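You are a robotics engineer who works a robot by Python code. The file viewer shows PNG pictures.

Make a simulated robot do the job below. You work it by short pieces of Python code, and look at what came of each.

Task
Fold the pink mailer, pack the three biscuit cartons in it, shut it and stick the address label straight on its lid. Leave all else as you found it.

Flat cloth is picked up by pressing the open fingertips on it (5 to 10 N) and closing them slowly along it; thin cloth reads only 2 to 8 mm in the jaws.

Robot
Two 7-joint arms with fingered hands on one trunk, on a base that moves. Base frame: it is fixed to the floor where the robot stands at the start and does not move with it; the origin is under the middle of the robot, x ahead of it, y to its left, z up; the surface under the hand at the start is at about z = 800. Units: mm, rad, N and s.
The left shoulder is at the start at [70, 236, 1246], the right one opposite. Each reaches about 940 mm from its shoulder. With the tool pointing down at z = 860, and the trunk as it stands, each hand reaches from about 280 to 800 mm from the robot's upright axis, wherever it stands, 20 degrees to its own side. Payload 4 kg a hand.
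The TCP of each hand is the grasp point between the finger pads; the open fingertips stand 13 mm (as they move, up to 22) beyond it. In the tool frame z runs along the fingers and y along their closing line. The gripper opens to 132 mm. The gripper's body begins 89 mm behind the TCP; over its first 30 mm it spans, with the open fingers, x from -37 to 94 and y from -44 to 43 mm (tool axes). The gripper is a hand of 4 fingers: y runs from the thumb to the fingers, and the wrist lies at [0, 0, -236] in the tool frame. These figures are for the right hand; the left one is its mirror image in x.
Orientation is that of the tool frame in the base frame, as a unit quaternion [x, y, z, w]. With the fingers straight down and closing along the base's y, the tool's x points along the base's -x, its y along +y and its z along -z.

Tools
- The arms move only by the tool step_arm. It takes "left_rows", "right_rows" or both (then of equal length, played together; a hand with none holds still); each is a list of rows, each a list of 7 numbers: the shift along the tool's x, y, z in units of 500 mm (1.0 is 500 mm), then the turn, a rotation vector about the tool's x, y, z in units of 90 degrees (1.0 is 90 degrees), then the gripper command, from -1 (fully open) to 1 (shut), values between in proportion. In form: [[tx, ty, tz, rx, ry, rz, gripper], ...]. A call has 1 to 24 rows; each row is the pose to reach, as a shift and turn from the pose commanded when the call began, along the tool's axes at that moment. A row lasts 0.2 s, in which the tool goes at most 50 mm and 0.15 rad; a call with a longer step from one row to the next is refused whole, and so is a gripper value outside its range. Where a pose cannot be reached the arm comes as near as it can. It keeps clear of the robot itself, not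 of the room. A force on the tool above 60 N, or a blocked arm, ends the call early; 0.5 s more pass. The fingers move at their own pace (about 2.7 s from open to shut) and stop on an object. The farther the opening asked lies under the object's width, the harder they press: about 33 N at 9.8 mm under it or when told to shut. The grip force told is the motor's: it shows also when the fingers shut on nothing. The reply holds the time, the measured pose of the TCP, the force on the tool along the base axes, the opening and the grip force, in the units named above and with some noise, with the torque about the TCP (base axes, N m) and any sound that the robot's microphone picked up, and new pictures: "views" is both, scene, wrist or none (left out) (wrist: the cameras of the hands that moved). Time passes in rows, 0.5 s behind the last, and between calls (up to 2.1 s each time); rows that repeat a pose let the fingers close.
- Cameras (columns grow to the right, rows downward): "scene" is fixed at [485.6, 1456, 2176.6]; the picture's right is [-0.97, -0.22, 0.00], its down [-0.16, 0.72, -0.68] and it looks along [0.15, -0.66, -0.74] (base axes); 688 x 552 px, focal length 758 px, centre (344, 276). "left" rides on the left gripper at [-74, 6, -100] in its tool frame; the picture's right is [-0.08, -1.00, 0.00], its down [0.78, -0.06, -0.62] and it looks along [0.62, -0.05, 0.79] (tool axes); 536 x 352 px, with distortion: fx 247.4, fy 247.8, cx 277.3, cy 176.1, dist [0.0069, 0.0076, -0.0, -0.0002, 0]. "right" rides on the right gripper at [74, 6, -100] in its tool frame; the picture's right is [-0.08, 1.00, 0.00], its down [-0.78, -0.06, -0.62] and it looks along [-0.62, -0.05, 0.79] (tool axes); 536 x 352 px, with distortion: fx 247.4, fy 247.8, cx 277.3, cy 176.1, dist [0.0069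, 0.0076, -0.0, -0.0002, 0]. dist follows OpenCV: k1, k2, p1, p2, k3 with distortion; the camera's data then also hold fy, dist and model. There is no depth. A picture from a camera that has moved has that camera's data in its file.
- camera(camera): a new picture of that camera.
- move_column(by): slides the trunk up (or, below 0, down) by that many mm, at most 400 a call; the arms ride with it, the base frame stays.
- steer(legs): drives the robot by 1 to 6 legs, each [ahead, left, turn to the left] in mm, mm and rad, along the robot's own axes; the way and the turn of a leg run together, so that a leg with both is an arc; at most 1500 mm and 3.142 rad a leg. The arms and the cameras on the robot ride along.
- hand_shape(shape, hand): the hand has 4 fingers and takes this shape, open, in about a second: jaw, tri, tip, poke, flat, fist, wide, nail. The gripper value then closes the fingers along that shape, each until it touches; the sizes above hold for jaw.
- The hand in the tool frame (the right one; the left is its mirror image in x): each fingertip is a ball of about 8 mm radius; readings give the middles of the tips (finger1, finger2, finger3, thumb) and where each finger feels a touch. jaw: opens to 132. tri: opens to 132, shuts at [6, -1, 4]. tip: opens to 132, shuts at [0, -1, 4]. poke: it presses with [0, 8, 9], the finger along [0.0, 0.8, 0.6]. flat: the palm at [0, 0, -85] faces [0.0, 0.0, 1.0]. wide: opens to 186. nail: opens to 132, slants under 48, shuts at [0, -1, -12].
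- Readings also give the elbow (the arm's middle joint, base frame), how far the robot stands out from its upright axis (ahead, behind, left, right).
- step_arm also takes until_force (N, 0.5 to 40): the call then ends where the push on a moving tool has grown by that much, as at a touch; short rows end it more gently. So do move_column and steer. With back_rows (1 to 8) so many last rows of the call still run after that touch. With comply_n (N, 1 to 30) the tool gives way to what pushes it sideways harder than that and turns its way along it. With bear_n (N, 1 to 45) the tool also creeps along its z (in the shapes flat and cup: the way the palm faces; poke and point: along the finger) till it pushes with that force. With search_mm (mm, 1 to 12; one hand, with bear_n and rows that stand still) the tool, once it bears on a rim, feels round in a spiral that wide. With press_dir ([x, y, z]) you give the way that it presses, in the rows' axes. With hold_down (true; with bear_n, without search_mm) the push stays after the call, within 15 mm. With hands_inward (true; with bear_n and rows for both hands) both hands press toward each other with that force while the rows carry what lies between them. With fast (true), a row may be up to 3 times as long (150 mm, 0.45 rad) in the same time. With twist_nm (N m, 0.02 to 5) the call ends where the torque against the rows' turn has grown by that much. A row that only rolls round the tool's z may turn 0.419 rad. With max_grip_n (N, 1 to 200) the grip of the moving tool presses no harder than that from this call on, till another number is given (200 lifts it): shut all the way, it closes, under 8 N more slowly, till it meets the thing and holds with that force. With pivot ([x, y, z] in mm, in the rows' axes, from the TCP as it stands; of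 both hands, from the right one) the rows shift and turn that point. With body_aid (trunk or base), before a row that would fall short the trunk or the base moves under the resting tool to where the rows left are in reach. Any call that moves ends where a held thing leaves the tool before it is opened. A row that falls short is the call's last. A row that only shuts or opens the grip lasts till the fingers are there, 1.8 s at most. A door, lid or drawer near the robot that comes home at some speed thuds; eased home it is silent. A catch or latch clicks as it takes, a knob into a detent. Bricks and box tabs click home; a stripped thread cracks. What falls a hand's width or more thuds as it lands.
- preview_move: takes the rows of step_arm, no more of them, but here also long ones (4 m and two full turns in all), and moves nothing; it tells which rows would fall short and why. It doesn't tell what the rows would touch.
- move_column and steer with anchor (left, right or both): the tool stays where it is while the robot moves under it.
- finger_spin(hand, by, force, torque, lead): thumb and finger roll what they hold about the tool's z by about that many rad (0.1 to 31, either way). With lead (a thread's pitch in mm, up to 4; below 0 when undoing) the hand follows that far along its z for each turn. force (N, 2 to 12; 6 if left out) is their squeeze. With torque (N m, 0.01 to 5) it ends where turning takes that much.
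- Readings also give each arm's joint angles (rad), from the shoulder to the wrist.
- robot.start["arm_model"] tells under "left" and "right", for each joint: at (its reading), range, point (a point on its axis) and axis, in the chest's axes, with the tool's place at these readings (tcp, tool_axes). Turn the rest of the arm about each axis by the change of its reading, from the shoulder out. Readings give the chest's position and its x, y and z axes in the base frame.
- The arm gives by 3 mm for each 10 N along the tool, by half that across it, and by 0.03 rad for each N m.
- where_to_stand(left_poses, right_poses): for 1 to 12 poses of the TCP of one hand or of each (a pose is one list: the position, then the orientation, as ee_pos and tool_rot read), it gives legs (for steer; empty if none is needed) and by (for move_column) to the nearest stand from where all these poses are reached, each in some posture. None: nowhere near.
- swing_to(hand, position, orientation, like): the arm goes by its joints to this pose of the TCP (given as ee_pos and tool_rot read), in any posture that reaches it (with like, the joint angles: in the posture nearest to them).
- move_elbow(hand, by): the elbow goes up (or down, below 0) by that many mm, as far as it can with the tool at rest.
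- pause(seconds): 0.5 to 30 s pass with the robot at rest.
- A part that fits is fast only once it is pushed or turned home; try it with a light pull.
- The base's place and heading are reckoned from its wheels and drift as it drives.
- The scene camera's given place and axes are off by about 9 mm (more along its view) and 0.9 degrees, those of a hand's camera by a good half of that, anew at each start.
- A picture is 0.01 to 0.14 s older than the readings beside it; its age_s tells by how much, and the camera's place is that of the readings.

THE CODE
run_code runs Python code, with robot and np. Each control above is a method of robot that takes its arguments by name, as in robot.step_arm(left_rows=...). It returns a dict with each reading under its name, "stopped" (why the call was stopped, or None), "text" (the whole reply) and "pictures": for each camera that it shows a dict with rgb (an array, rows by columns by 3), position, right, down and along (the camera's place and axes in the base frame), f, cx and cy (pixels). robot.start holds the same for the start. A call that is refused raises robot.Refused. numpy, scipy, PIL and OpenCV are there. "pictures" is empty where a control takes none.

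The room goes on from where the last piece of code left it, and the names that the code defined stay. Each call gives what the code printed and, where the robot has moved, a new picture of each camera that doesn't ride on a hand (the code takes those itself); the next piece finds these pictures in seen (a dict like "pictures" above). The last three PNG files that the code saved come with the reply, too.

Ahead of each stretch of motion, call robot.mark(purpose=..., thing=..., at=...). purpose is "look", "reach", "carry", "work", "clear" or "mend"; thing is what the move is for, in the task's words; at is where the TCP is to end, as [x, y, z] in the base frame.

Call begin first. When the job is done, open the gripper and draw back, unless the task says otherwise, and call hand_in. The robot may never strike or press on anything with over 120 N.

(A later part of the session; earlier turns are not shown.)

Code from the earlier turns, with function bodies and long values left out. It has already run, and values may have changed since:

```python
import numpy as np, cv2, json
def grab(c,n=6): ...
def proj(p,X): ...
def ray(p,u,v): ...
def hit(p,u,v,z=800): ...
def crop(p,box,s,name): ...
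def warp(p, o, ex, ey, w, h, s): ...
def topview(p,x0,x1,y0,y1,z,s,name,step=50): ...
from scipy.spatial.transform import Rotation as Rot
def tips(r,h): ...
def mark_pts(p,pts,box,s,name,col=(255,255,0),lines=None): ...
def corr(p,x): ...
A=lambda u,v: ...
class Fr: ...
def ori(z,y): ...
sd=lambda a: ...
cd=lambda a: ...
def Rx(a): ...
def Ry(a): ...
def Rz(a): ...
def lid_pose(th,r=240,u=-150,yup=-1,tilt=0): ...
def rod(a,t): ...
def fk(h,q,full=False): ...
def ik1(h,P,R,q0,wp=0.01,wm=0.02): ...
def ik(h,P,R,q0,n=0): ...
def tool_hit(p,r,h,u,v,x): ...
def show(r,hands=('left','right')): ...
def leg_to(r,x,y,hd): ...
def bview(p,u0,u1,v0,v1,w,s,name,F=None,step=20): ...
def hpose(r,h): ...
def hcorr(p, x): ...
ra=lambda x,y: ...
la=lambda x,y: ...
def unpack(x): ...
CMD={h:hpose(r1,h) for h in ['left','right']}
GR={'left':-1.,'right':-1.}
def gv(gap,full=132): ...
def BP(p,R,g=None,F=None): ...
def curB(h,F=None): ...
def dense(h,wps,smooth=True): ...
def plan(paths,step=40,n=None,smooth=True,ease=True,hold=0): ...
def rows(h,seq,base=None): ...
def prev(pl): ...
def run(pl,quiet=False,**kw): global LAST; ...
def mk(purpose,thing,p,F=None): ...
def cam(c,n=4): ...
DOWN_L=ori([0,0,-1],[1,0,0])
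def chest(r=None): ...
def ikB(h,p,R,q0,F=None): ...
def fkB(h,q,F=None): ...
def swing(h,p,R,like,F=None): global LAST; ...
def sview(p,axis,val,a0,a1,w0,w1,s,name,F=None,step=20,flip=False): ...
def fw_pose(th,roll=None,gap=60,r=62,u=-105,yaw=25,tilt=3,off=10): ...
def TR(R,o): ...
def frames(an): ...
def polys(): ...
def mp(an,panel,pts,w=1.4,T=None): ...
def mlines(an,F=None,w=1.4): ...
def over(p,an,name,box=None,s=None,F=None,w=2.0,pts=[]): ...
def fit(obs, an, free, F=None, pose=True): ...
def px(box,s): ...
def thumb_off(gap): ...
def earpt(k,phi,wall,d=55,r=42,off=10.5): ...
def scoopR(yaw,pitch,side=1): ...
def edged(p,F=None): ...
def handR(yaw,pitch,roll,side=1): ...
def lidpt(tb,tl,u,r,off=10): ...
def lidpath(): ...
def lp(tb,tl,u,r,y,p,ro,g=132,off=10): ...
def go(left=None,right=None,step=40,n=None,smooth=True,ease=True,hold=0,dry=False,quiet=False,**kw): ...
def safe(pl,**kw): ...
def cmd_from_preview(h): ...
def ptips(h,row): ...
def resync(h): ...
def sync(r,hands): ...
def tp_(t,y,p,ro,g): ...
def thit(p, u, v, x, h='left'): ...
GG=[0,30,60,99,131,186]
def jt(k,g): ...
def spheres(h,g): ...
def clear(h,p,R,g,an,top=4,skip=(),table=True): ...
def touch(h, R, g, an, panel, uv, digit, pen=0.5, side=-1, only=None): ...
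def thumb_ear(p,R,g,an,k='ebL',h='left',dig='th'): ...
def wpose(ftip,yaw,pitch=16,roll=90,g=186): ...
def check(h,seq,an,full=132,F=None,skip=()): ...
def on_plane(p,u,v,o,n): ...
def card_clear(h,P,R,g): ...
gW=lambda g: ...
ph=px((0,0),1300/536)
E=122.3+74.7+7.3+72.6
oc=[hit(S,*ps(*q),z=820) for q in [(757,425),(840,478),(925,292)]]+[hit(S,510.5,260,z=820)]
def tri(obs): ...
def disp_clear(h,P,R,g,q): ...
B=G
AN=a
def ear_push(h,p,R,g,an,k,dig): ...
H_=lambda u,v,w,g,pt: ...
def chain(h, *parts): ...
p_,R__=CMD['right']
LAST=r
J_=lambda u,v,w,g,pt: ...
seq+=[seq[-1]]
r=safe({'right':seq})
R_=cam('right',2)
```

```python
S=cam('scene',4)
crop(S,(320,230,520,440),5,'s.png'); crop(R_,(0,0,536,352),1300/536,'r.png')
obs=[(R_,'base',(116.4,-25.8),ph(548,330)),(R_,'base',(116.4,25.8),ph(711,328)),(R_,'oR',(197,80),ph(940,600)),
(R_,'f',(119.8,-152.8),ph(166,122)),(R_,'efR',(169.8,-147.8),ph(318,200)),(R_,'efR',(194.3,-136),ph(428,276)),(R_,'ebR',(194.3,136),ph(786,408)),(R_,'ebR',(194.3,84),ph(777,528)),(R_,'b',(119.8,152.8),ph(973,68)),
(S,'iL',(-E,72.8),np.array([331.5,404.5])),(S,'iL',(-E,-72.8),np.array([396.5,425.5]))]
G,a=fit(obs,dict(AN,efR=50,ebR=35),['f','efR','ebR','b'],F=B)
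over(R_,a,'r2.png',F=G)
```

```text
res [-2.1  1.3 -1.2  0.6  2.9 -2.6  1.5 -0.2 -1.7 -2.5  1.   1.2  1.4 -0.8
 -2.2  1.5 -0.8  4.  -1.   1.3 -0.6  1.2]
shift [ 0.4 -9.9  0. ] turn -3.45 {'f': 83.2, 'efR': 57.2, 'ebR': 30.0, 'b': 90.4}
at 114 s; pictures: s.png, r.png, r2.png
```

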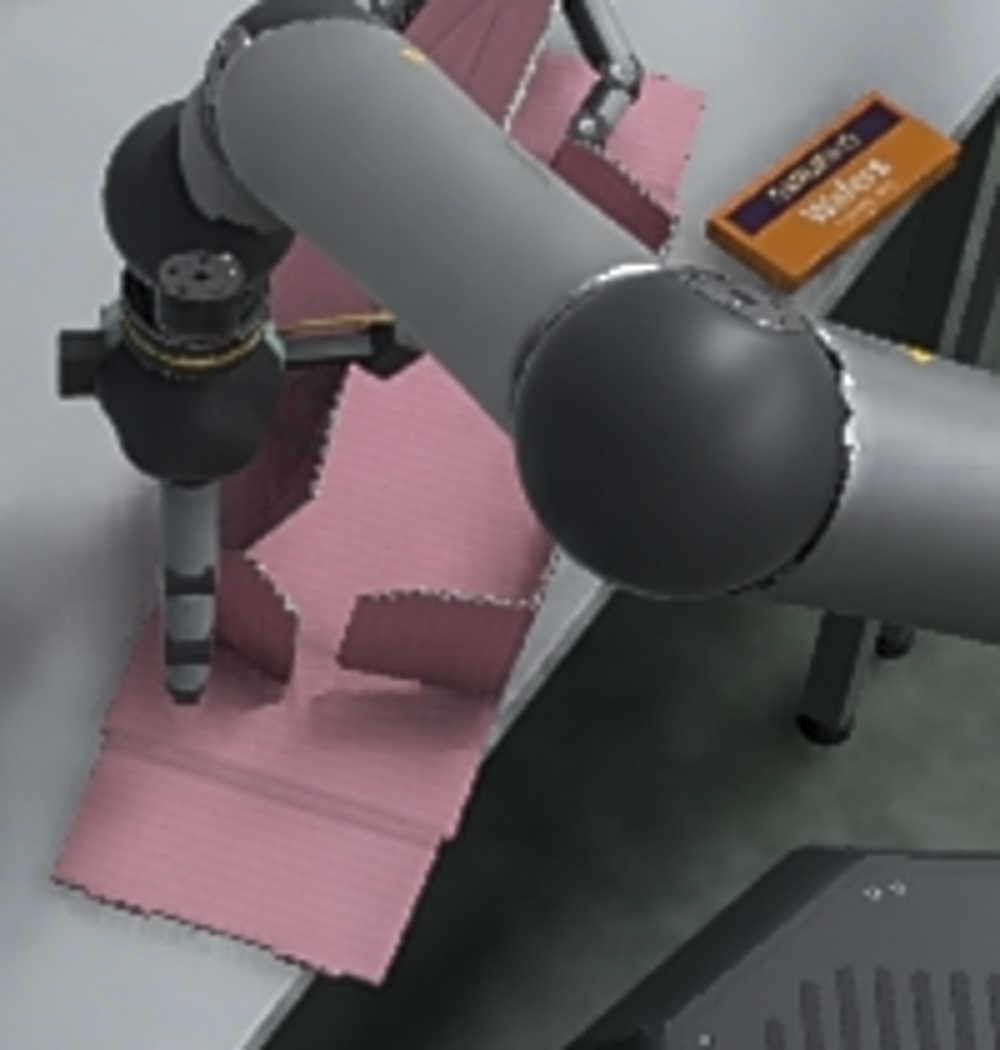

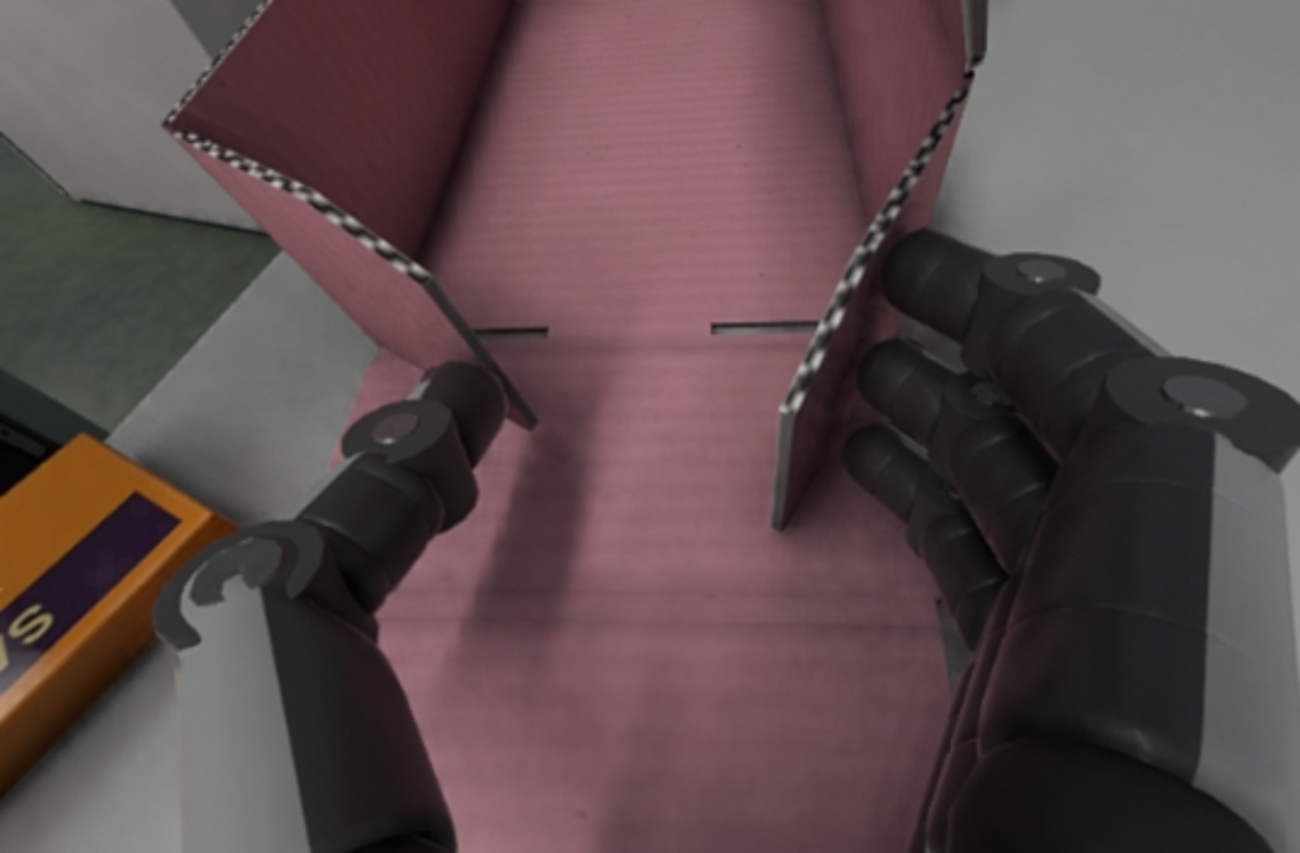

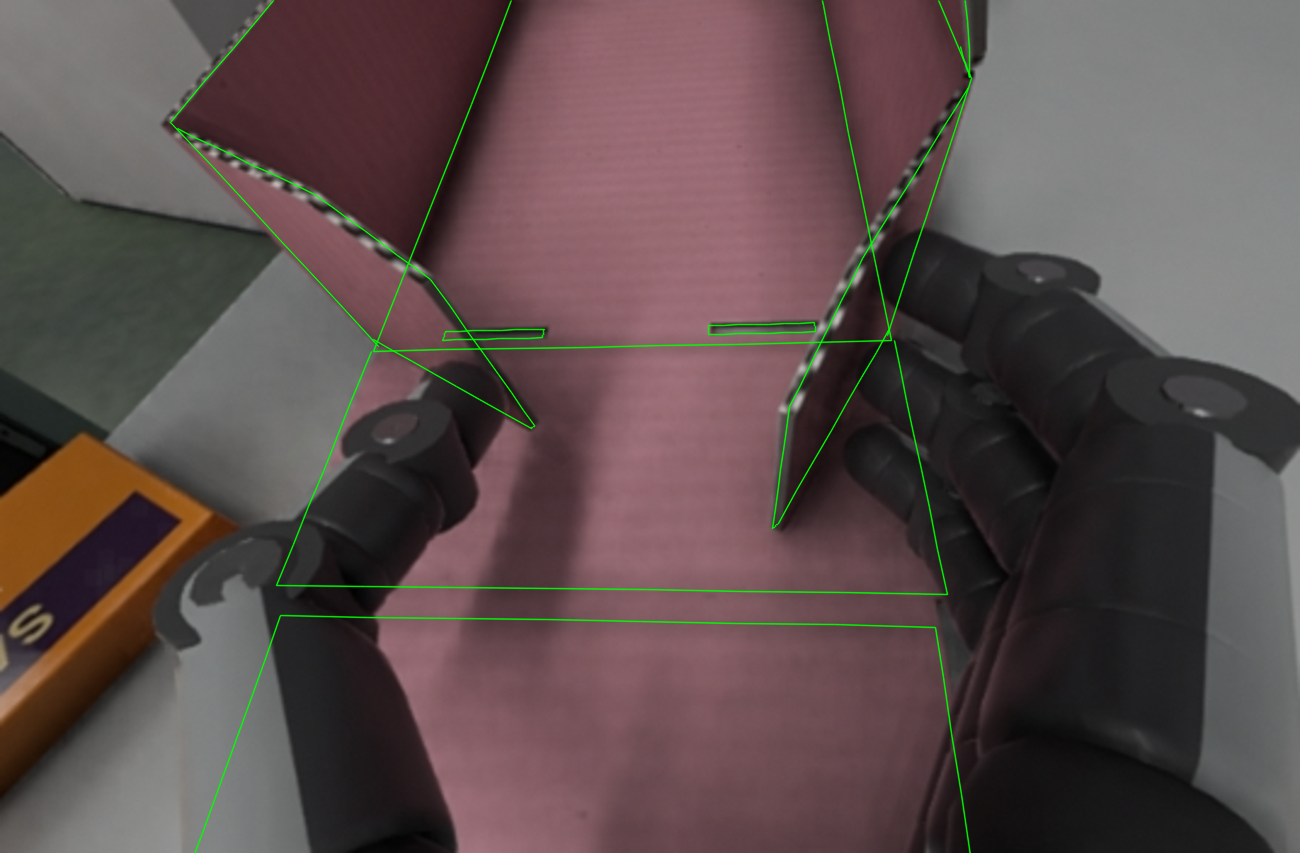

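```python
B=G; AN=a
resync('left'); resync('right')
print(B.inv(tips(LAST,'right')).round(1)); print(B.inv(tips(LAST,'left')).round(1)); print(curB('left'),curB('right'))
print([B.inv(x).round() for x in oc]); 
for c in [(-122,-79),(-277,-73),(0,0)]: print(c,edged(c))
pL,RL=curB('left')
Rm=lambda a:Rz(a)@DOWN_L if Rz(0).shape==(3,3) else None
wl=[BP((-150,120,135),Rm(22),gW(138)),BP((-235,165,160),Rm(18),gW(138)),BP((-315,135,170),Rm(10),gW(138)),BP((-300,20,165),Rm(0),gW(135)),BP((-180,-14,140),DOWN_L,gW(132)),BP((-120,-14,95),DOWN_L,gW(132)),BP((-120,-14,30),DOWN_L,gW(132))]
GR['left']=gW(138)
pl=plan({'left':wl},step=40)
for i,(p,R,g) in enumerate(pl['left']):
    out=[]
    for b_,l_ in ((90,0),(75,0),(60,0)):
        out.append(clear('left',B.inv(p),B.R.T@R,135,dict(AN,b=b_,lid=l_),1)[0])
    print(i,B.inv(p).round(),out)
prev(pl)
```

```text
[[154.4  69.   60.5]
 [162.1  67.9  39.3]
 [168.4  68.2  17. ]
 [168.6 -24.5  39.2]]
[[ -53.8   81.2   99.7]
 [ -63.1  103.    99.8]
 [ -71.9  123.5   98.8]
 [-211.2   40.6   77.5]]
(array([-138.27360732,   70.08878308,   88.97491606]), array([[-0.38927007,  0.91245152,  0.1260993 ],
       [ 0.9209342 ,  0.38274941,  0.07336952],
       [ 0.0186817 ,  0.14468972, -0.9893007 ]])) (array([169.53282907,  21.03779539,  39.16189485]), array([[-3.25127941e-01, -6.01626840e-02, -9.43754350e-01],
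       [-1.96979489e-02,  9.98188579e-01, -5.68467319e-02],
       [ 9.45464866e-01,  1.07564018e-04, -3.25724079e-01]]))
[array([173., -96.,  20.]), array([ 154., -142.,   20.]), array([ 292., -153.,   20.]), array([ 265., -199.,   20.])]
(-122, -79) [-355.   -4.]
(-277, -73) [-204.   30.]
(0, 0) [-452. -112.]
0 [-140.   83.  103.] [(-10.2, 'wL', 'palm'), (-8.7, 'lid', 'f3pip'), (-3.7, 'lid', 'f3tip')]
1 [-147.  111.  129.] [(1.8, 'lid', 'palm'), (-9.8, 'lid', 'f2prox'), (-7.7, 'lid', 'f3dist')]
2 [-166.  139.  145.] [(6.1, 'tuck', 'cam'), (-10.5, 'lid', 'f1prox'), (-9.5, 'wL', 'f3mid')]
3 [-198.  158.  153.] [(37.3, 'wL', 'cam'), (16.4, 'wL', 'f1pip'), (-8.3, 'wL', 'f1tip')]
4 [-235.  165.  160.] [(60.5, 'wL', 'cam'), (34.4, 'wL', 'f1pip'), (-8.5, 'wL', 'f1dip')]
5 [-272.  156.  165.] [(84.3, 'wL', 'cam'), (38.1, 'wL', 'f1mid'), (10.5, 'wL', 'f1tip')]
6 [-307.  143.  169.] [(84.8, 'wL', 'f1tip'), (53.3, 'wL', 'f1dip'), (47.8, 'wL', 'f1tip')]
7 [-312.  109.  169.] [(61.3, 'wL', 'f1tip'), (51.8, 'wL', 'f1tip'), (57.7, 'wL', 'f3tip')]
8 [-307.   71.  168.] [(47.4, 'wL', 'f1tip'), (50.7, 'wL', 'f3tip'), (64.6, 'wL', 'f3tip')]
9 [-302.   33.  166.] [(44.2, 'wL', 'f3tip'), (58.5, 'wL', 'f3tip'), (86.4, 'wL', 'f3tip')]
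10 [-283.    4.  161.] [(37.1, 'wL', 'f3tip'), (68.9, 'wL', 'f3tip'), (86.6, 'ebL', 'f3tip')]
11 [-246.   -6.  155.] [(31.7, 'wL', 'f3dip'), (70.7, 'wL', 'f3tip'), (68.5, 'ebL', 'f3tip')]
12 [-209.  -12.  148.] [(39.2, 'wL', 'f3prox'), (60.7, 'efL', 'f1tip'), (60.7, 'efL', 'f1tip')]
13 [-172.  -14.  137.] [(47.2, 'wL', 'palm'), (58.3, 'efL', 'f1tip'), (58.3, 'efL', 'f1tip')]
14 [-138.  -14.  119.] [(32.3, 'wL', 'box'), (55.5, 'f', 'f1tip'), (55.5, 'f', 'f1tip')]
15 [-120.  -14.   88.] [(23.1, 'wL', 'box'), (42.1, 'f', 'f1tip'), (42.1, 'f', 'f1tip')]
16 [-120.  -14.   49.] [(23.1, 'wL', 'box'), (34.3, 'base', 'f1tip'), (34.3, 'base', 'f1tip')]
17 [-120.  -14.   30.] [(15.1, 'base', 'f1tip'), (15.1, 'base', 'f1tip'), (15.1, 'base', 'f1tip')]
PREVIEW every row is in reach
left fingertips at the last pose, as now bent (base frame): [[555.0, 364.0, 828.0], [578.0, 360.0, 828.0], [600.0, 357.0, 828.0], [600.0, 521.0, 830.0]]
at 114 s; pictures: scene
```

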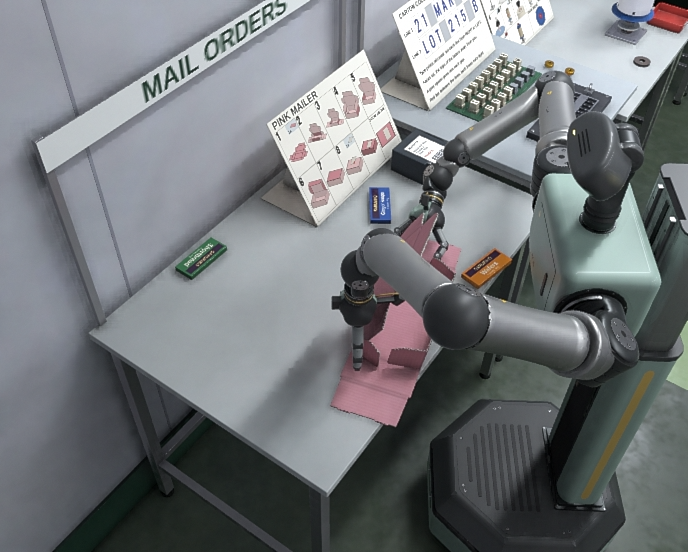

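```python
pR,RR=curB('right')
mk('mend','pink mailer: pin it to the table',pR+[0,0,-11])
GR['right']=gv(83)
seq=chain('right',([BP(pR+[0,0,-10.5],RR,gv(83))],3))
r=safe({'right':seq}); print(B.inv(tips(r,'right')).round(1))
```

```text
t 114.6 stopped: None
  left B [-136.4   71.3   89.4] F [-1.3 -0.4  2.6] gap 141.5 gf 0.0 q [ 2.21  0.35 -2.13  1.88 -0.92  0.46  1.63]
  right B [169.5  21.2  32.6] F [ 2.9 -1.  11.3] gap 79.7 gf 0.1 q [ 1.47  1.76 -2.05  2.21 -0.28  0.68  2.35]
   right_touch: [[24.3, 45.1, 7.7], -, [-28.0, 46.8, 14.5], [3.0, -44.3, 9.5]] | right joints allow a turn about the tool's z of: [0.524, -5.411] | stops so far: 1, the hardest at 64 N
   err right [-0.1  0.2  3.9] [0.8 0.3 0.2]
[[154.6  70.4  53.9]
 [161.8  69.1  31.5]
 [169.4  67.9   9.5]
 [168.9 -27.9  30. ]]
at 115 s; pictures: scene
```

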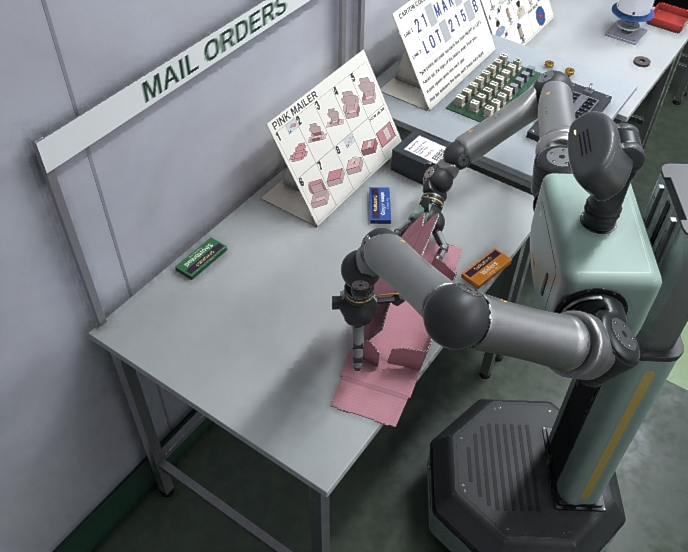

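```python
pR,RR=curB('right')
mk('mend','pink mailer: let the lid back and hold the base',(-150,-14,128))
wl=[BP((-150,120,135),Rm(22),gW(138)),BP((-232,165,158),Rm(18),gW(138)),BP((-312,135,168),Rm(10),gW(138)),BP((-298,15,162),Rm(0),gW(135)),BP((-200,-14,145),DOWN_L,gW(132)),BP((-150,-14,128),DOWN_L,gW(132))]
sl=plan({'left':wl},step=34)['left']
sl=[(CMD['left'][0],CMD['left'][1],gW(138))]*2+sl
tr=BP(pR+[0,0,-4.5],RR,gv(83)); sr=[BP(pR+[0,0,-2.5],RR,gv(83))]+[tr]*(len(sl)-1)
r=safe({'left':sl,'right':sr})
S=cam('scene',4); L=cam('left',2); R_=cam('right',2)
an=dict(AN,b=70,lid=0,wR=0)
over(S,an,'s.png',(230,190,520,460)); over(L,an,'l.png'); over(R_,an,'r.png')
```

```text
t 119.7 stopped: None
  left B [-149.7  -12.8  126.4] F [ 0.3 -0.7  0.2] gap 131.7 gf 0.0 q [ 2.34  0.4  -2.05  2.1  -1.08  0.53  1.35]
  right B [168.7  19.2  32.1] F [ 3.3 -6.1 21. ] gap 82.0 gf 0.0 q [ 1.46  1.75 -2.05  2.21 -0.27  0.68  2.34]
   right_touch: [[23.9, 45.0, 9.2], -, [-28.2, 50.5, 14.7], [2.6, -43.8, 9.8]] | left joints allow a turn about the tool's z of: [4.538, -1.571] | right joints allow a turn about the tool's z of: [0.524, -5.236] | stops so far: 1, the hardest at 64 N
   err left [ 0.3  1.2 -1.6] [ 0.1  0.1 -0. ]
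   err right [-0.8 -1.9  7.9] [1.8 0.8 0.3]
at 120 s; pictures: scene, s.png, l.png, r.png
```

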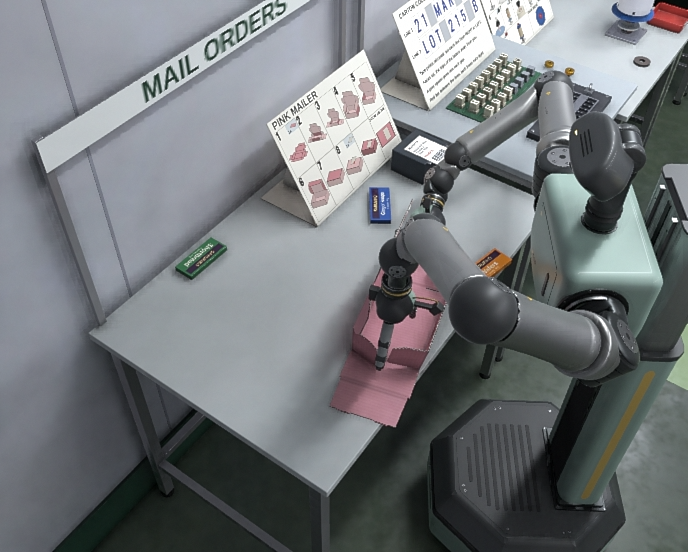

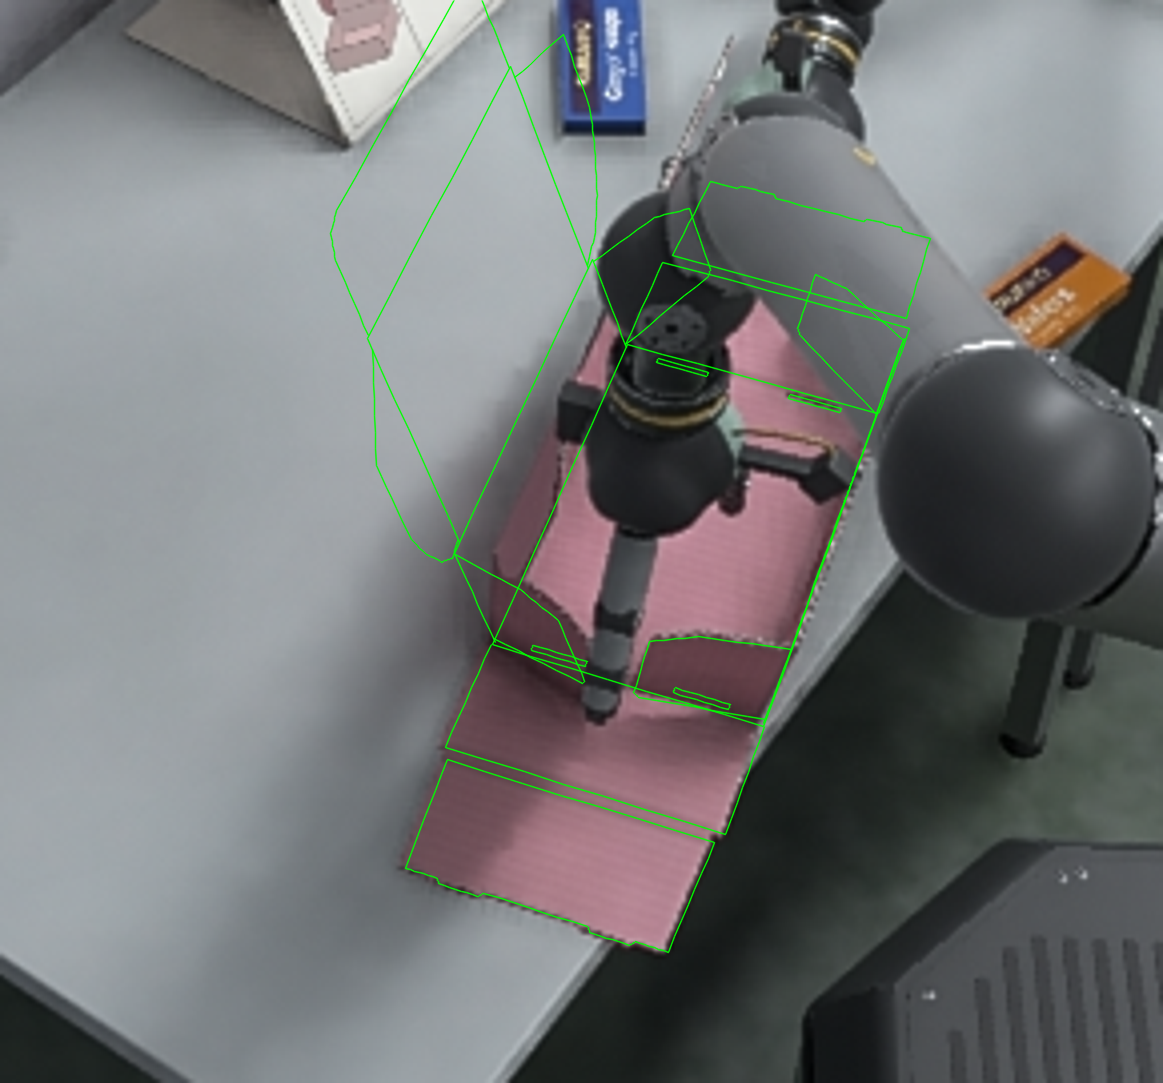

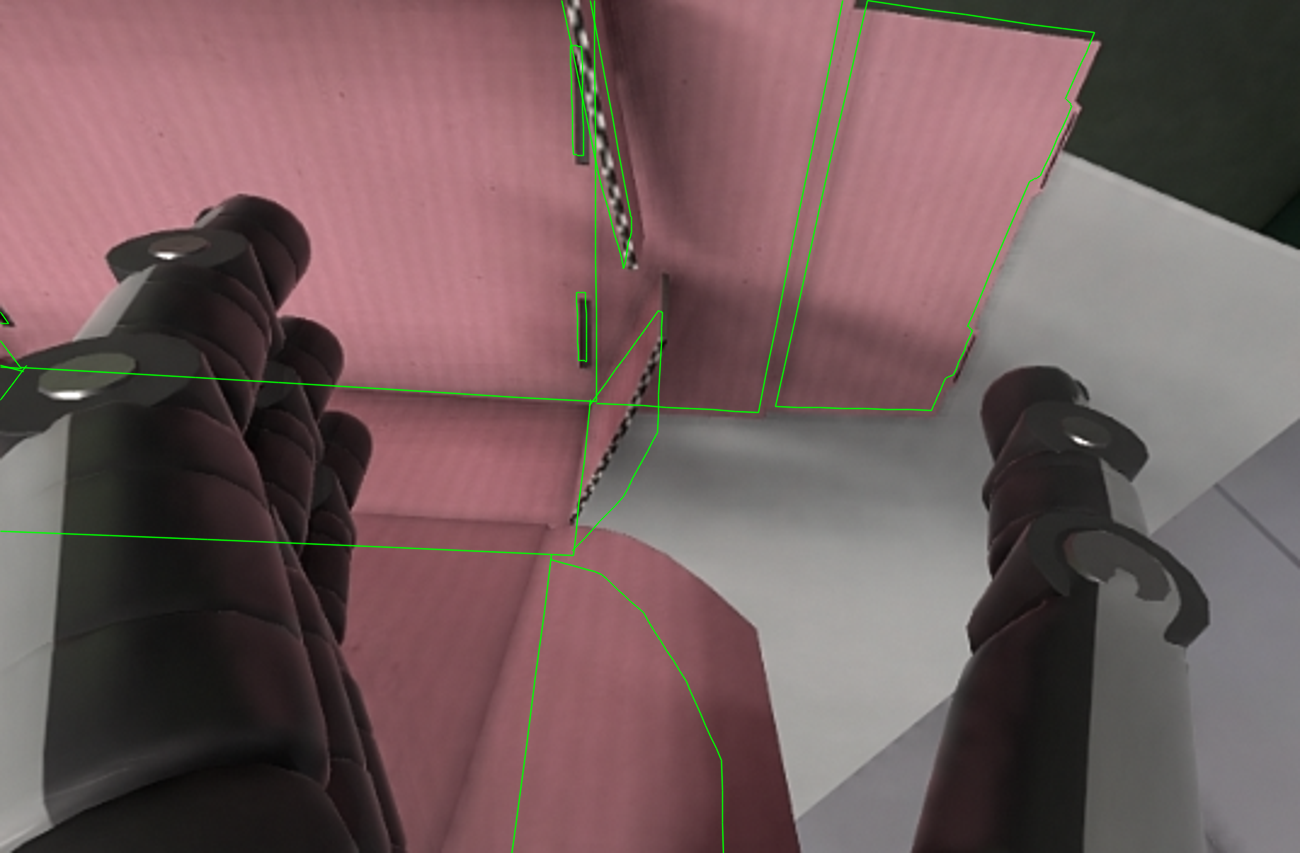

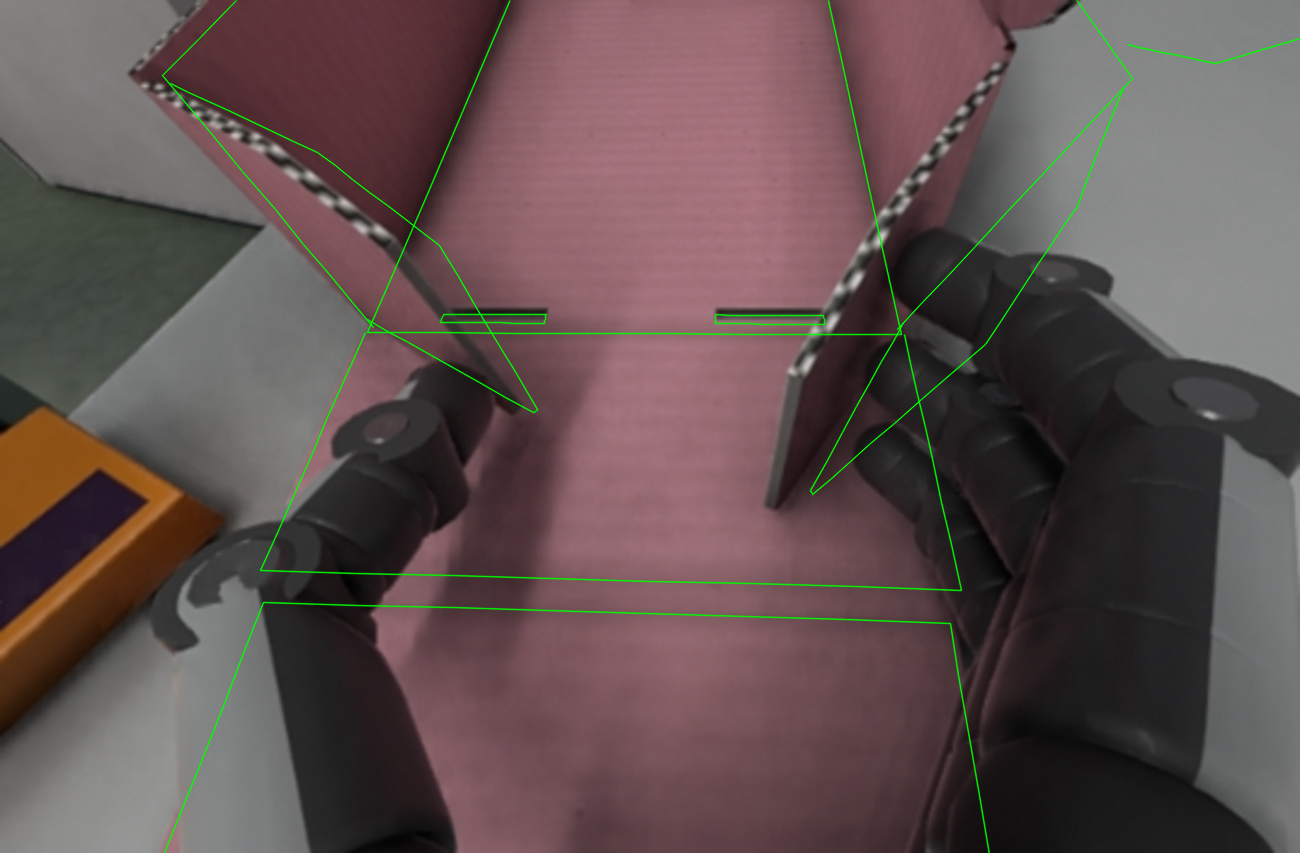

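```python
obs=[(R_,'base',(116.4,-25.8),ph(547,314)),(R_,'base',(116.4,25.8),ph(716,314)),(R_,'base',(116.4,57.8),ph(823,314)),
(R_,'f',(119.8,-152.8),ph(132,73)),(R_,'efR',(169.8,-147.8),ph(270,150)),(R_,'efR',(194.3,-136),ph(390,242)),(R_,'ebR',(194.3,136),ph(796,372)),(R_,'ebR',(194.3,84),ph(772,508)),(R_,'b',(119.8,152.8),ph(1011,47)),
(L,'base',(-116.4,-25.8),ph(582,164)),(L,'base',(-116.4,25.8),ph(584,299)),(L,'base',(-116.4,57.8),ph(585,367)),(L,'iL',(-E,-72.8),ph(1101,43)),(L,'iL',(-E,72.8),ph(935,417)),
(L,'ebL',(-119.8,151),ph(574,521)),(L,'ebL',(-194.3,136),ph(662,342)),(L,'efL',(-194.3,-136),ph(633,267)),(L,'wL',(-177.3,222.7),ph(757,630)),(L,'lid',(-111.5,155),ph(549,526)),(L,'wL',(-177.3,250),ph(783,770))][:-1]
obs+=[(S,'wR',(177.3,277.7),px((230,190),1163/290)(733,37))][:0]
G,a=fit(obs,dict(AN,b=86,lid=10),['f','efR','ebR','b','lid','ebL','efL','wL'],F=B)
over(L,a,'l.png',F=G); over(S,a,'s.png',(300,170,520,440),F=G)
```

```text
res [-0.3  0.2 -0.1  0.7  0.4  1.1  5.9  0.4 -0.1 -1.9 -1.8 -1.1  1.9 -2.1
 -1.7  0.7 -1.5  3.7  0.2 -1.5 -0.  -1.1 -0.2 -1.3 -2.3  0.3 -1.7 -1.
 -1.1 -0.5  0.3 -0.7 -0.2 -1.1 -0.   0.  -0.3 -0.5]
shift [-1.4  0.9  0. ] turn -0.37 {'f': 79.2, 'efR': 53.4, 'ebR': 32.7, 'b': 89.4, 'lid': 13.6, 'ebL': 67.6, 'efL': 75.9, 'wL': 16.9}
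at 120 s; pictures: l.png, s.png
```

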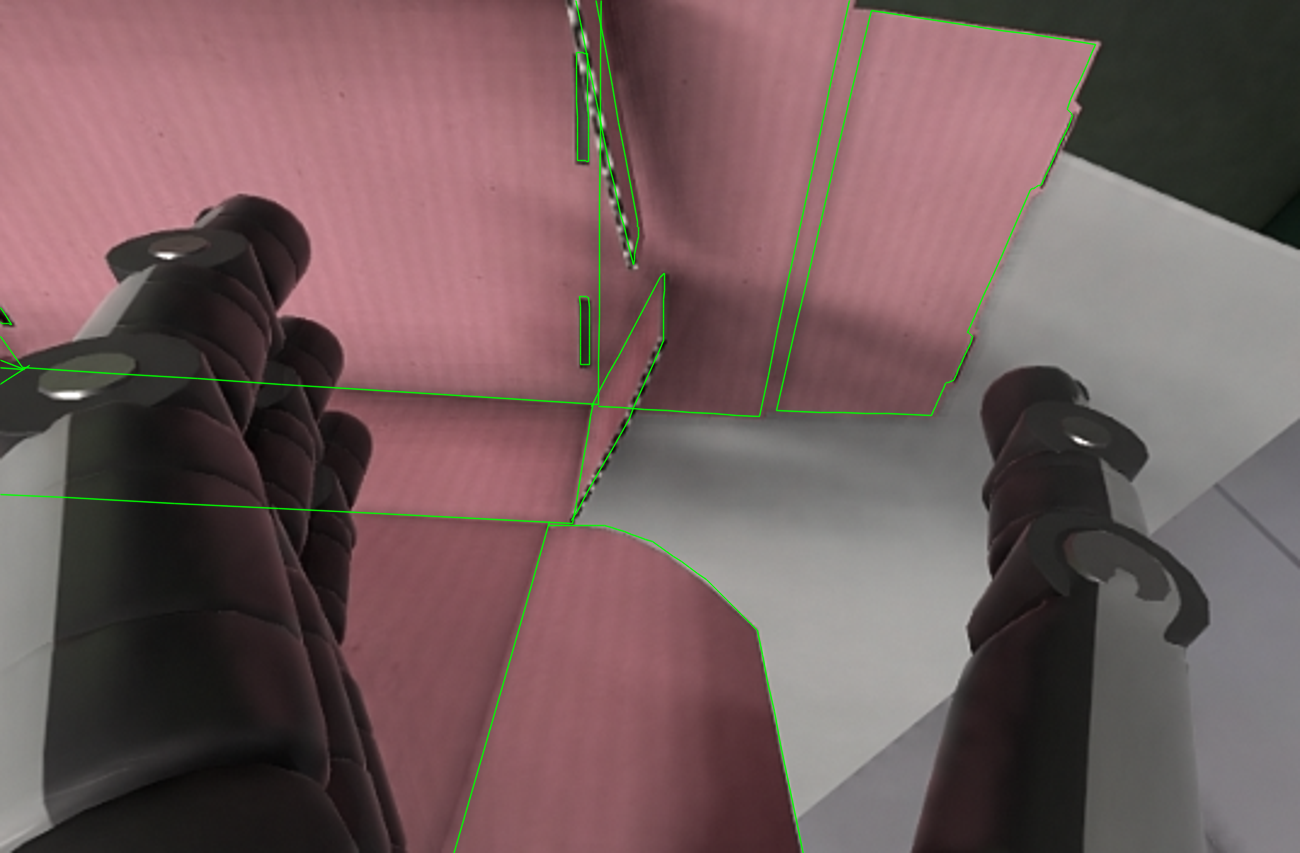

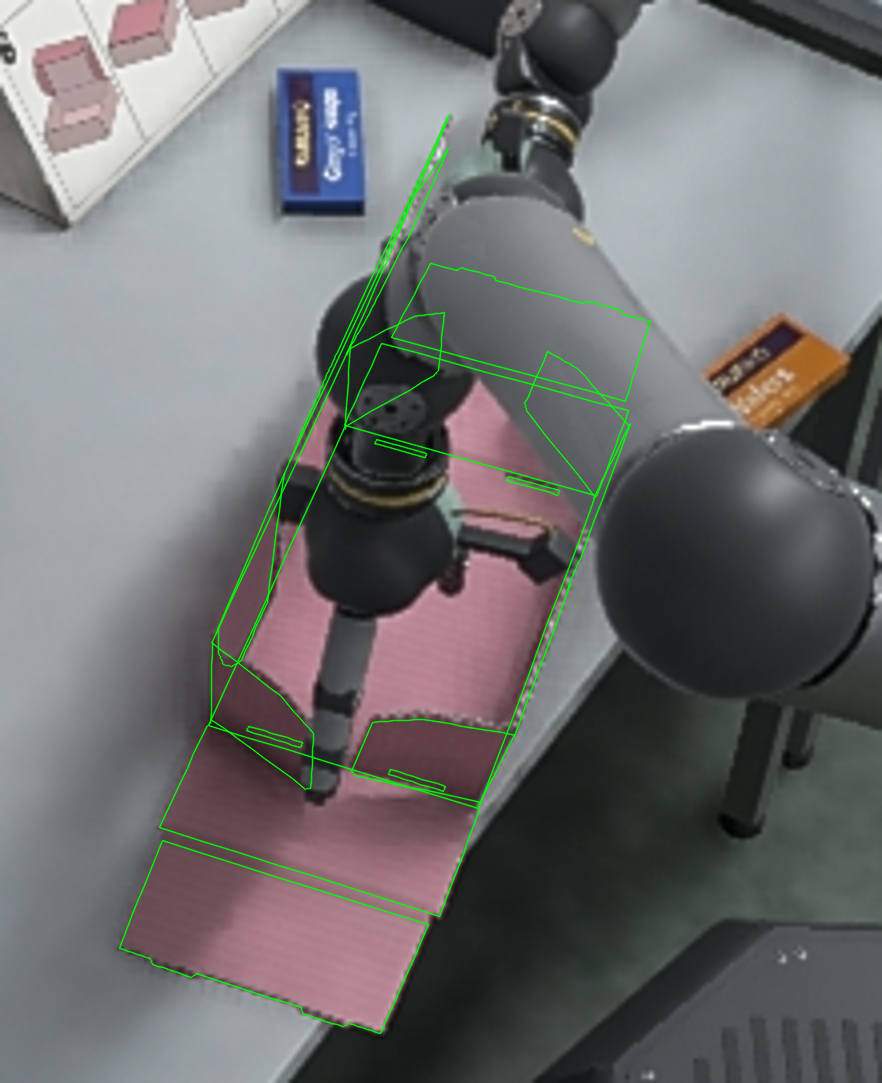

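```python
B=G; AN=a
pm,Rm_=hpose(LAST,'right'); pm=B.inv(pm); Rm_=B.R.T@Rm_
tp=B.inv(tips(LAST,'right')); print(tp.round(1)); PIN=tp[2].copy()
def pin_pose(f1,thumb_uv,F=21.,pin=None):
    # commanded pose that keeps finger 3 on PIN with finger 1 toward f1 and the thumb at thumb_uv
    pin=PIN if pin is None else pin
    x=np.array(f1,float)-pin; x/=np.linalg.norm(x); f2=pin+23*x
    d=np.array([thumb_uv[0]-f2[0],thumb_uv[1]-f2[1],0.]); d[2]=-(d[:2]@x[:2])/x[2]
    span=np.linalg.norm(d); y=-d/span; R=np.array([x,y,np.cross(x,y)]).T
    g=np.interp(span,[jt('ftip',k)[0]-jt('ttip',k)[0] for k in GG],GG)
    p=f2-R@np.r_[0,jt('ftip',g)]
    Fv=np.array([0,0,F]); M=np.cross(pin-p,Fv)/1000
    return p-0.37*Fv,Rot.from_rotvec(-0.035*M).as_matrix()@R,g,p,R,f2+d
c=pin_pose(tp[0],tp[3][:2]); print(c[0].round(1),curB('right')[0].round(1),c[2],np.degrees(Rot.from_matrix(c[1]@curB('right')[1].T).as_rotvec()).round(1))
WPS=[((PIN[0]-18,PIN[1]+3.6,52),(168,-50)),((PIN[0]-22,PIN[1]+5,50),(158,-73)),((PIN[0]-23.4,PIN[1]+5,49),(152,-76)),((PIN[0]-23.4,PIN[1]+3.5,49),(152,-68))]
for f1,th in WPS:
    c=pin_pose(f1,th); an=dict(AN,f=85,b=89)
    print(c[0].round(1),round(c[2]),c[5].round(),ear_push('right',c[3],c[4],c[2],an,'efR','th'),ear_push('right',c[3],c[4],c[2],an,'ebR','f'),clear('right',c[3],c[4],c[2],an,3,skip=('efR','ebR')))
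te=[B.inv(hit(L,*ph(*q),z=800)) for q in [(1062,152),(1300,247)]]; print(te,[edged(x) for x in te])
```

```text
[[154.4  68.   54. ]
 [161.9  67.2  31.9]
 [167.8  68.1  10.9]
 [170.3 -30.9  29.2]]
[170.3  19.8  27.8] [170.8  21.2  24.2] 81.91048639702424 [-3.7  1.5  1.5]
[167.8  11.4  33.3] 104 [168. -50.  47.] (44, 'thtip', 58, 43) (33, 'f1tip', 29, 51) [(-0.2, 'oR', 'f3tip'), (2.6, 'table', 'f3tip'), (12.2, 'iR', 'f3mid')]
[161.7   0.2  34.9] 127 [158. -73.  50.] (30, 'thtip', 39, 48) (36, 'f1tip', 25, 49) [(-0.2, 'oR', 'f3tip'), (2.6, 'table', 'f3tip'), (16.3, 'iR', 'f3mid')]
[158.2  -1.5  33.5] 130 [152. -76.  47.] (30, 'thtip', 32, 46) (38, 'f1tip', 23, 48) [(-0.2, 'oR', 'f3tip'), (2.6, 'table', 'f3tip'), (16.4, 'b', 'f1tip')]
[158.2   2.   30.4] 121 [152. -68.  41.] (40, 'thtip', 35, 39) (41, 'f1tip', 24, 48) [(-0.2, 'oR', 'f3tip'), (2.6, 'table', 'f3tip'), (16.7, 'b', 'f1tip')]
[array([-283.36374612,  -41.39319144,    0.        ]), array([-389.87358038,  -15.0735514 ,    0.        ])] [array([-187.,   -1.]), array([-77.,  -0.])]
at 120 s; pictures: none, as the robot has not moved
```

```python
g0=82
nom=lambda x,k:pm+Rm_@np.r_[x,jt(k,g0)]
PIN=nom(-23,'ftip'); print(PIN.round(1),nom(23,'ftip').round(1),nom(0,'ttip').round(1),LAST['right_fingertips'])
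c=pin_pose(nom(23,'ftip'),nom(0,'ttip')[:2]); dP=curB('right')[0]-c[0]; dR=curB('right')[1]@c[1].T
print(dP.round(1),np.degrees(Rot.from_matrix(dR).as_rotvec()).round(1),c[2])
WPS=[((150,69.5,52),(168,-50)),((146,72,49),(158,-72)),((144.5,72.5,48),(152,-75)),((144.5,71,48),(152,-68))]
wr=[]
for f1,th in WPS:
    c=pin_pose(f1,th); an=dict(AN,f=85,b=89)
    print(c[0].round(1),round(c[2]),c[5].round(),ear_push('right',c[3],c[4],c[2],an,'efR','th'),ear_push('right',c[3],c[4],c[2],an,'ebR','f'))
    wr.append(BP(c[0]+dP,dR@c[1],gv(c[2])))
sr=chain('right',([wr[0]],4),([wr[1]],4),([wr[2]],2),([wr[3]],3))
sl=chain('left',([BP((-200,-18,134),DOWN_L,gW(132)),BP((-240,-8,140),DOWN_L,gW(132))],13))
for i,(p,R,g) in enumerate(sl): print(i,B.inv(p).round(),clear('left',B.inv(p),B.R.T@R,132,AN,2))
for v in (0,20,50,86): print(v,clear('left',np.array([-240,v,140]),DOWN_L,132,AN,2),clear('left',np.array([-240,v,140]),DOWN_L,132,dict(AN,b=83,lid=-10,wL=-3),2))
```

```text
[168.9  69.1  10.3] [154.6  66.7  53.9] [169.9 -31.2  29.2] [[23.1, 50.3, 5.1], [-0.2, 48.3, 5.0], [-22.0, 48.1, 5.9], [-0.2, -50.2, 3.6]]
[ 0.3  1.8 -0.3] [ 0.5 -0.7 -0.9] 82.00502499874064
[168.2  10.8  27.9] 102 [168. -50.  36.] (43, 'thtip', 58, 32) (37, 'f1tip', 30, 51)
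[161.9   0.5  30.2] 125 [158. -72.  41.] (30, 'thtip', 39, 39) (38, 'f1tip', 25, 48)
[158.5  -1.   29.5] 128 [152. -75.  40.] (31, 'thtip', 32, 38) (39, 'f1tip', 23, 47)
[158.4   1.9  26.5] 120 [152. -68.  34.] (40, 'thtip', 34, 32) (42, 'f1tip', 24, 47)
0 [-156.  -17.  129.] [(18.8, 'tuck', 'palm'), (24.9, 'lid', 'palm')]
1 [-163.  -17.  129.] [(23.5, 'tuck', 'palm'), (25.6, 'wL', 'f3prox')]
2 [-170.  -18.  130.] [(24.6, 'wL', 'f3prox'), (28.6, 'tuck', 'palm')]
3 [-177.  -18.  131.] [(23.7, 'wL', 'f3prox'), (34.2, 'tuck', 'palm')]
4 [-184.  -18.  132.] [(23.0, 'wL', 'f3prox'), (39.2, 'lid', 'f3pip')]
5 [-191.  -18.  133.] [(22.5, 'wL', 'f3prox'), (41.4, 'lid', 'f3pip')]
6 [-199.  -18.  134.] [(20.9, 'wL', 'f3prox'), (43.3, 'efL', 'f1tip')]
7 [-206.  -18.  135.] [(19.0, 'wL', 'f3prox'), (44.0, 'efL', 'f1tip')]
8 [-213.  -16.  136.] [(16.8, 'wL', 'f3prox'), (45.5, 'efL', 'f1tip')]
9 [-220.  -15.  137.] [(14.7, 'wL', 'f3prox'), (47.8, 'efL', 'f1tip')]
10 [-227.  -13.  138.] [(12.7, 'wL', 'f3pip'), (50.9, 'efL', 'f1tip')]
11 [-233.  -11.  139.] [(9.2, 'wL', 'f3pip'), (54.8, 'efL', 'f1tip')]
12 [-240.   -8.  140.] [(7.8, 'wL', 'f3pip'), (59.0, 'efL', 'f1tip')]
0 [(0.9, 'wL', 'f3pip'), (58.1, 'lid', 'f3dip')] [(59.8, 'ebL', 'f3tip'), (60.1, 'efL', 'f1tip')]
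20 [(-9.3, 'wL', 'f3dip'), (50.1, 'lid', 'f3dip')] [(54.1, 'wL', 'f3tip'), (57.3, 'ebL', 'f3tip')]
50 [(-8.3, 'wL', 'f2tip'), (46.5, 'lid', 'f3tip')] [(25.4, 'wL', 'f3tip'), (54.3, 'lid', 'f3tip')]
86 [(3.4, 'wL', 'f1tip'), (46.2, 'lid', 'f1tip')] [(-8.3, 'wL', 'f3tip'), (46.2, 'lid', 'f3tip')]
at 120 s; pictures: none, as the robot has not moved
```

```python
mk('work','pink mailer: hold front and back walls upright',B.inv(wr[3][0]))
sl=chain('left',([BP((-200,-20,140),DOWN_L,gW(132)),BP((-238,-14,152),DOWN_L,gW(132))],13))
r=safe({'left':sl,'right':sr}); print(B.inv(tips(r,'right')).round(1))
S=cam('scene',4); L=cam('left',2); R_=cam('right',2)
an=dict(AN,f=86,b=89,efR=39,ebR=42)
over(S,an,'s.png',(300,170,520,440)); over(L,an,'l.png'); over(R_,an,'r.png')
```

```text
t 122.8 stopped: None
  left B [-237.4  -13.2  152.1] F [-0.3  0.2  0.1] gap 131.7 gf 0.1 q [ 2.43  0.57 -2.17  2.06 -1.17  0.58  1.07]
  right B [159.3   6.4  32.5] F [ 1.5  3.6 13.4] gap 126.1 gf 5.2 q [ 1.49  1.81 -1.91  2.42 -0.5   0.34  2.54]
   right_touch: [[24.9, 65.9, 8.6], -, [-26.2, 75.8, 7.3], [4.8, -64.0, 9.5]] | left joints allow a turn about the tool's z of: [4.189, -1.92] | right joints allow a turn about the tool's z of: [0.349, -5.585] | stops so far: 1, the hardest at 64 N
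   err left [0.6 0.8 0.1] [ 0.   0.  -0.1]
   err right [0.5 2.7 6.4] [ 2.2  0.  -0.1]
[[146.5  79.3  46.9]
 [157.3  73.3  27.6]
 [172.1  80.2   9.4]
 [151.6 -62.3  32. ]]
at 123 s; pictures: scene, s.png, l.png, r.png
```

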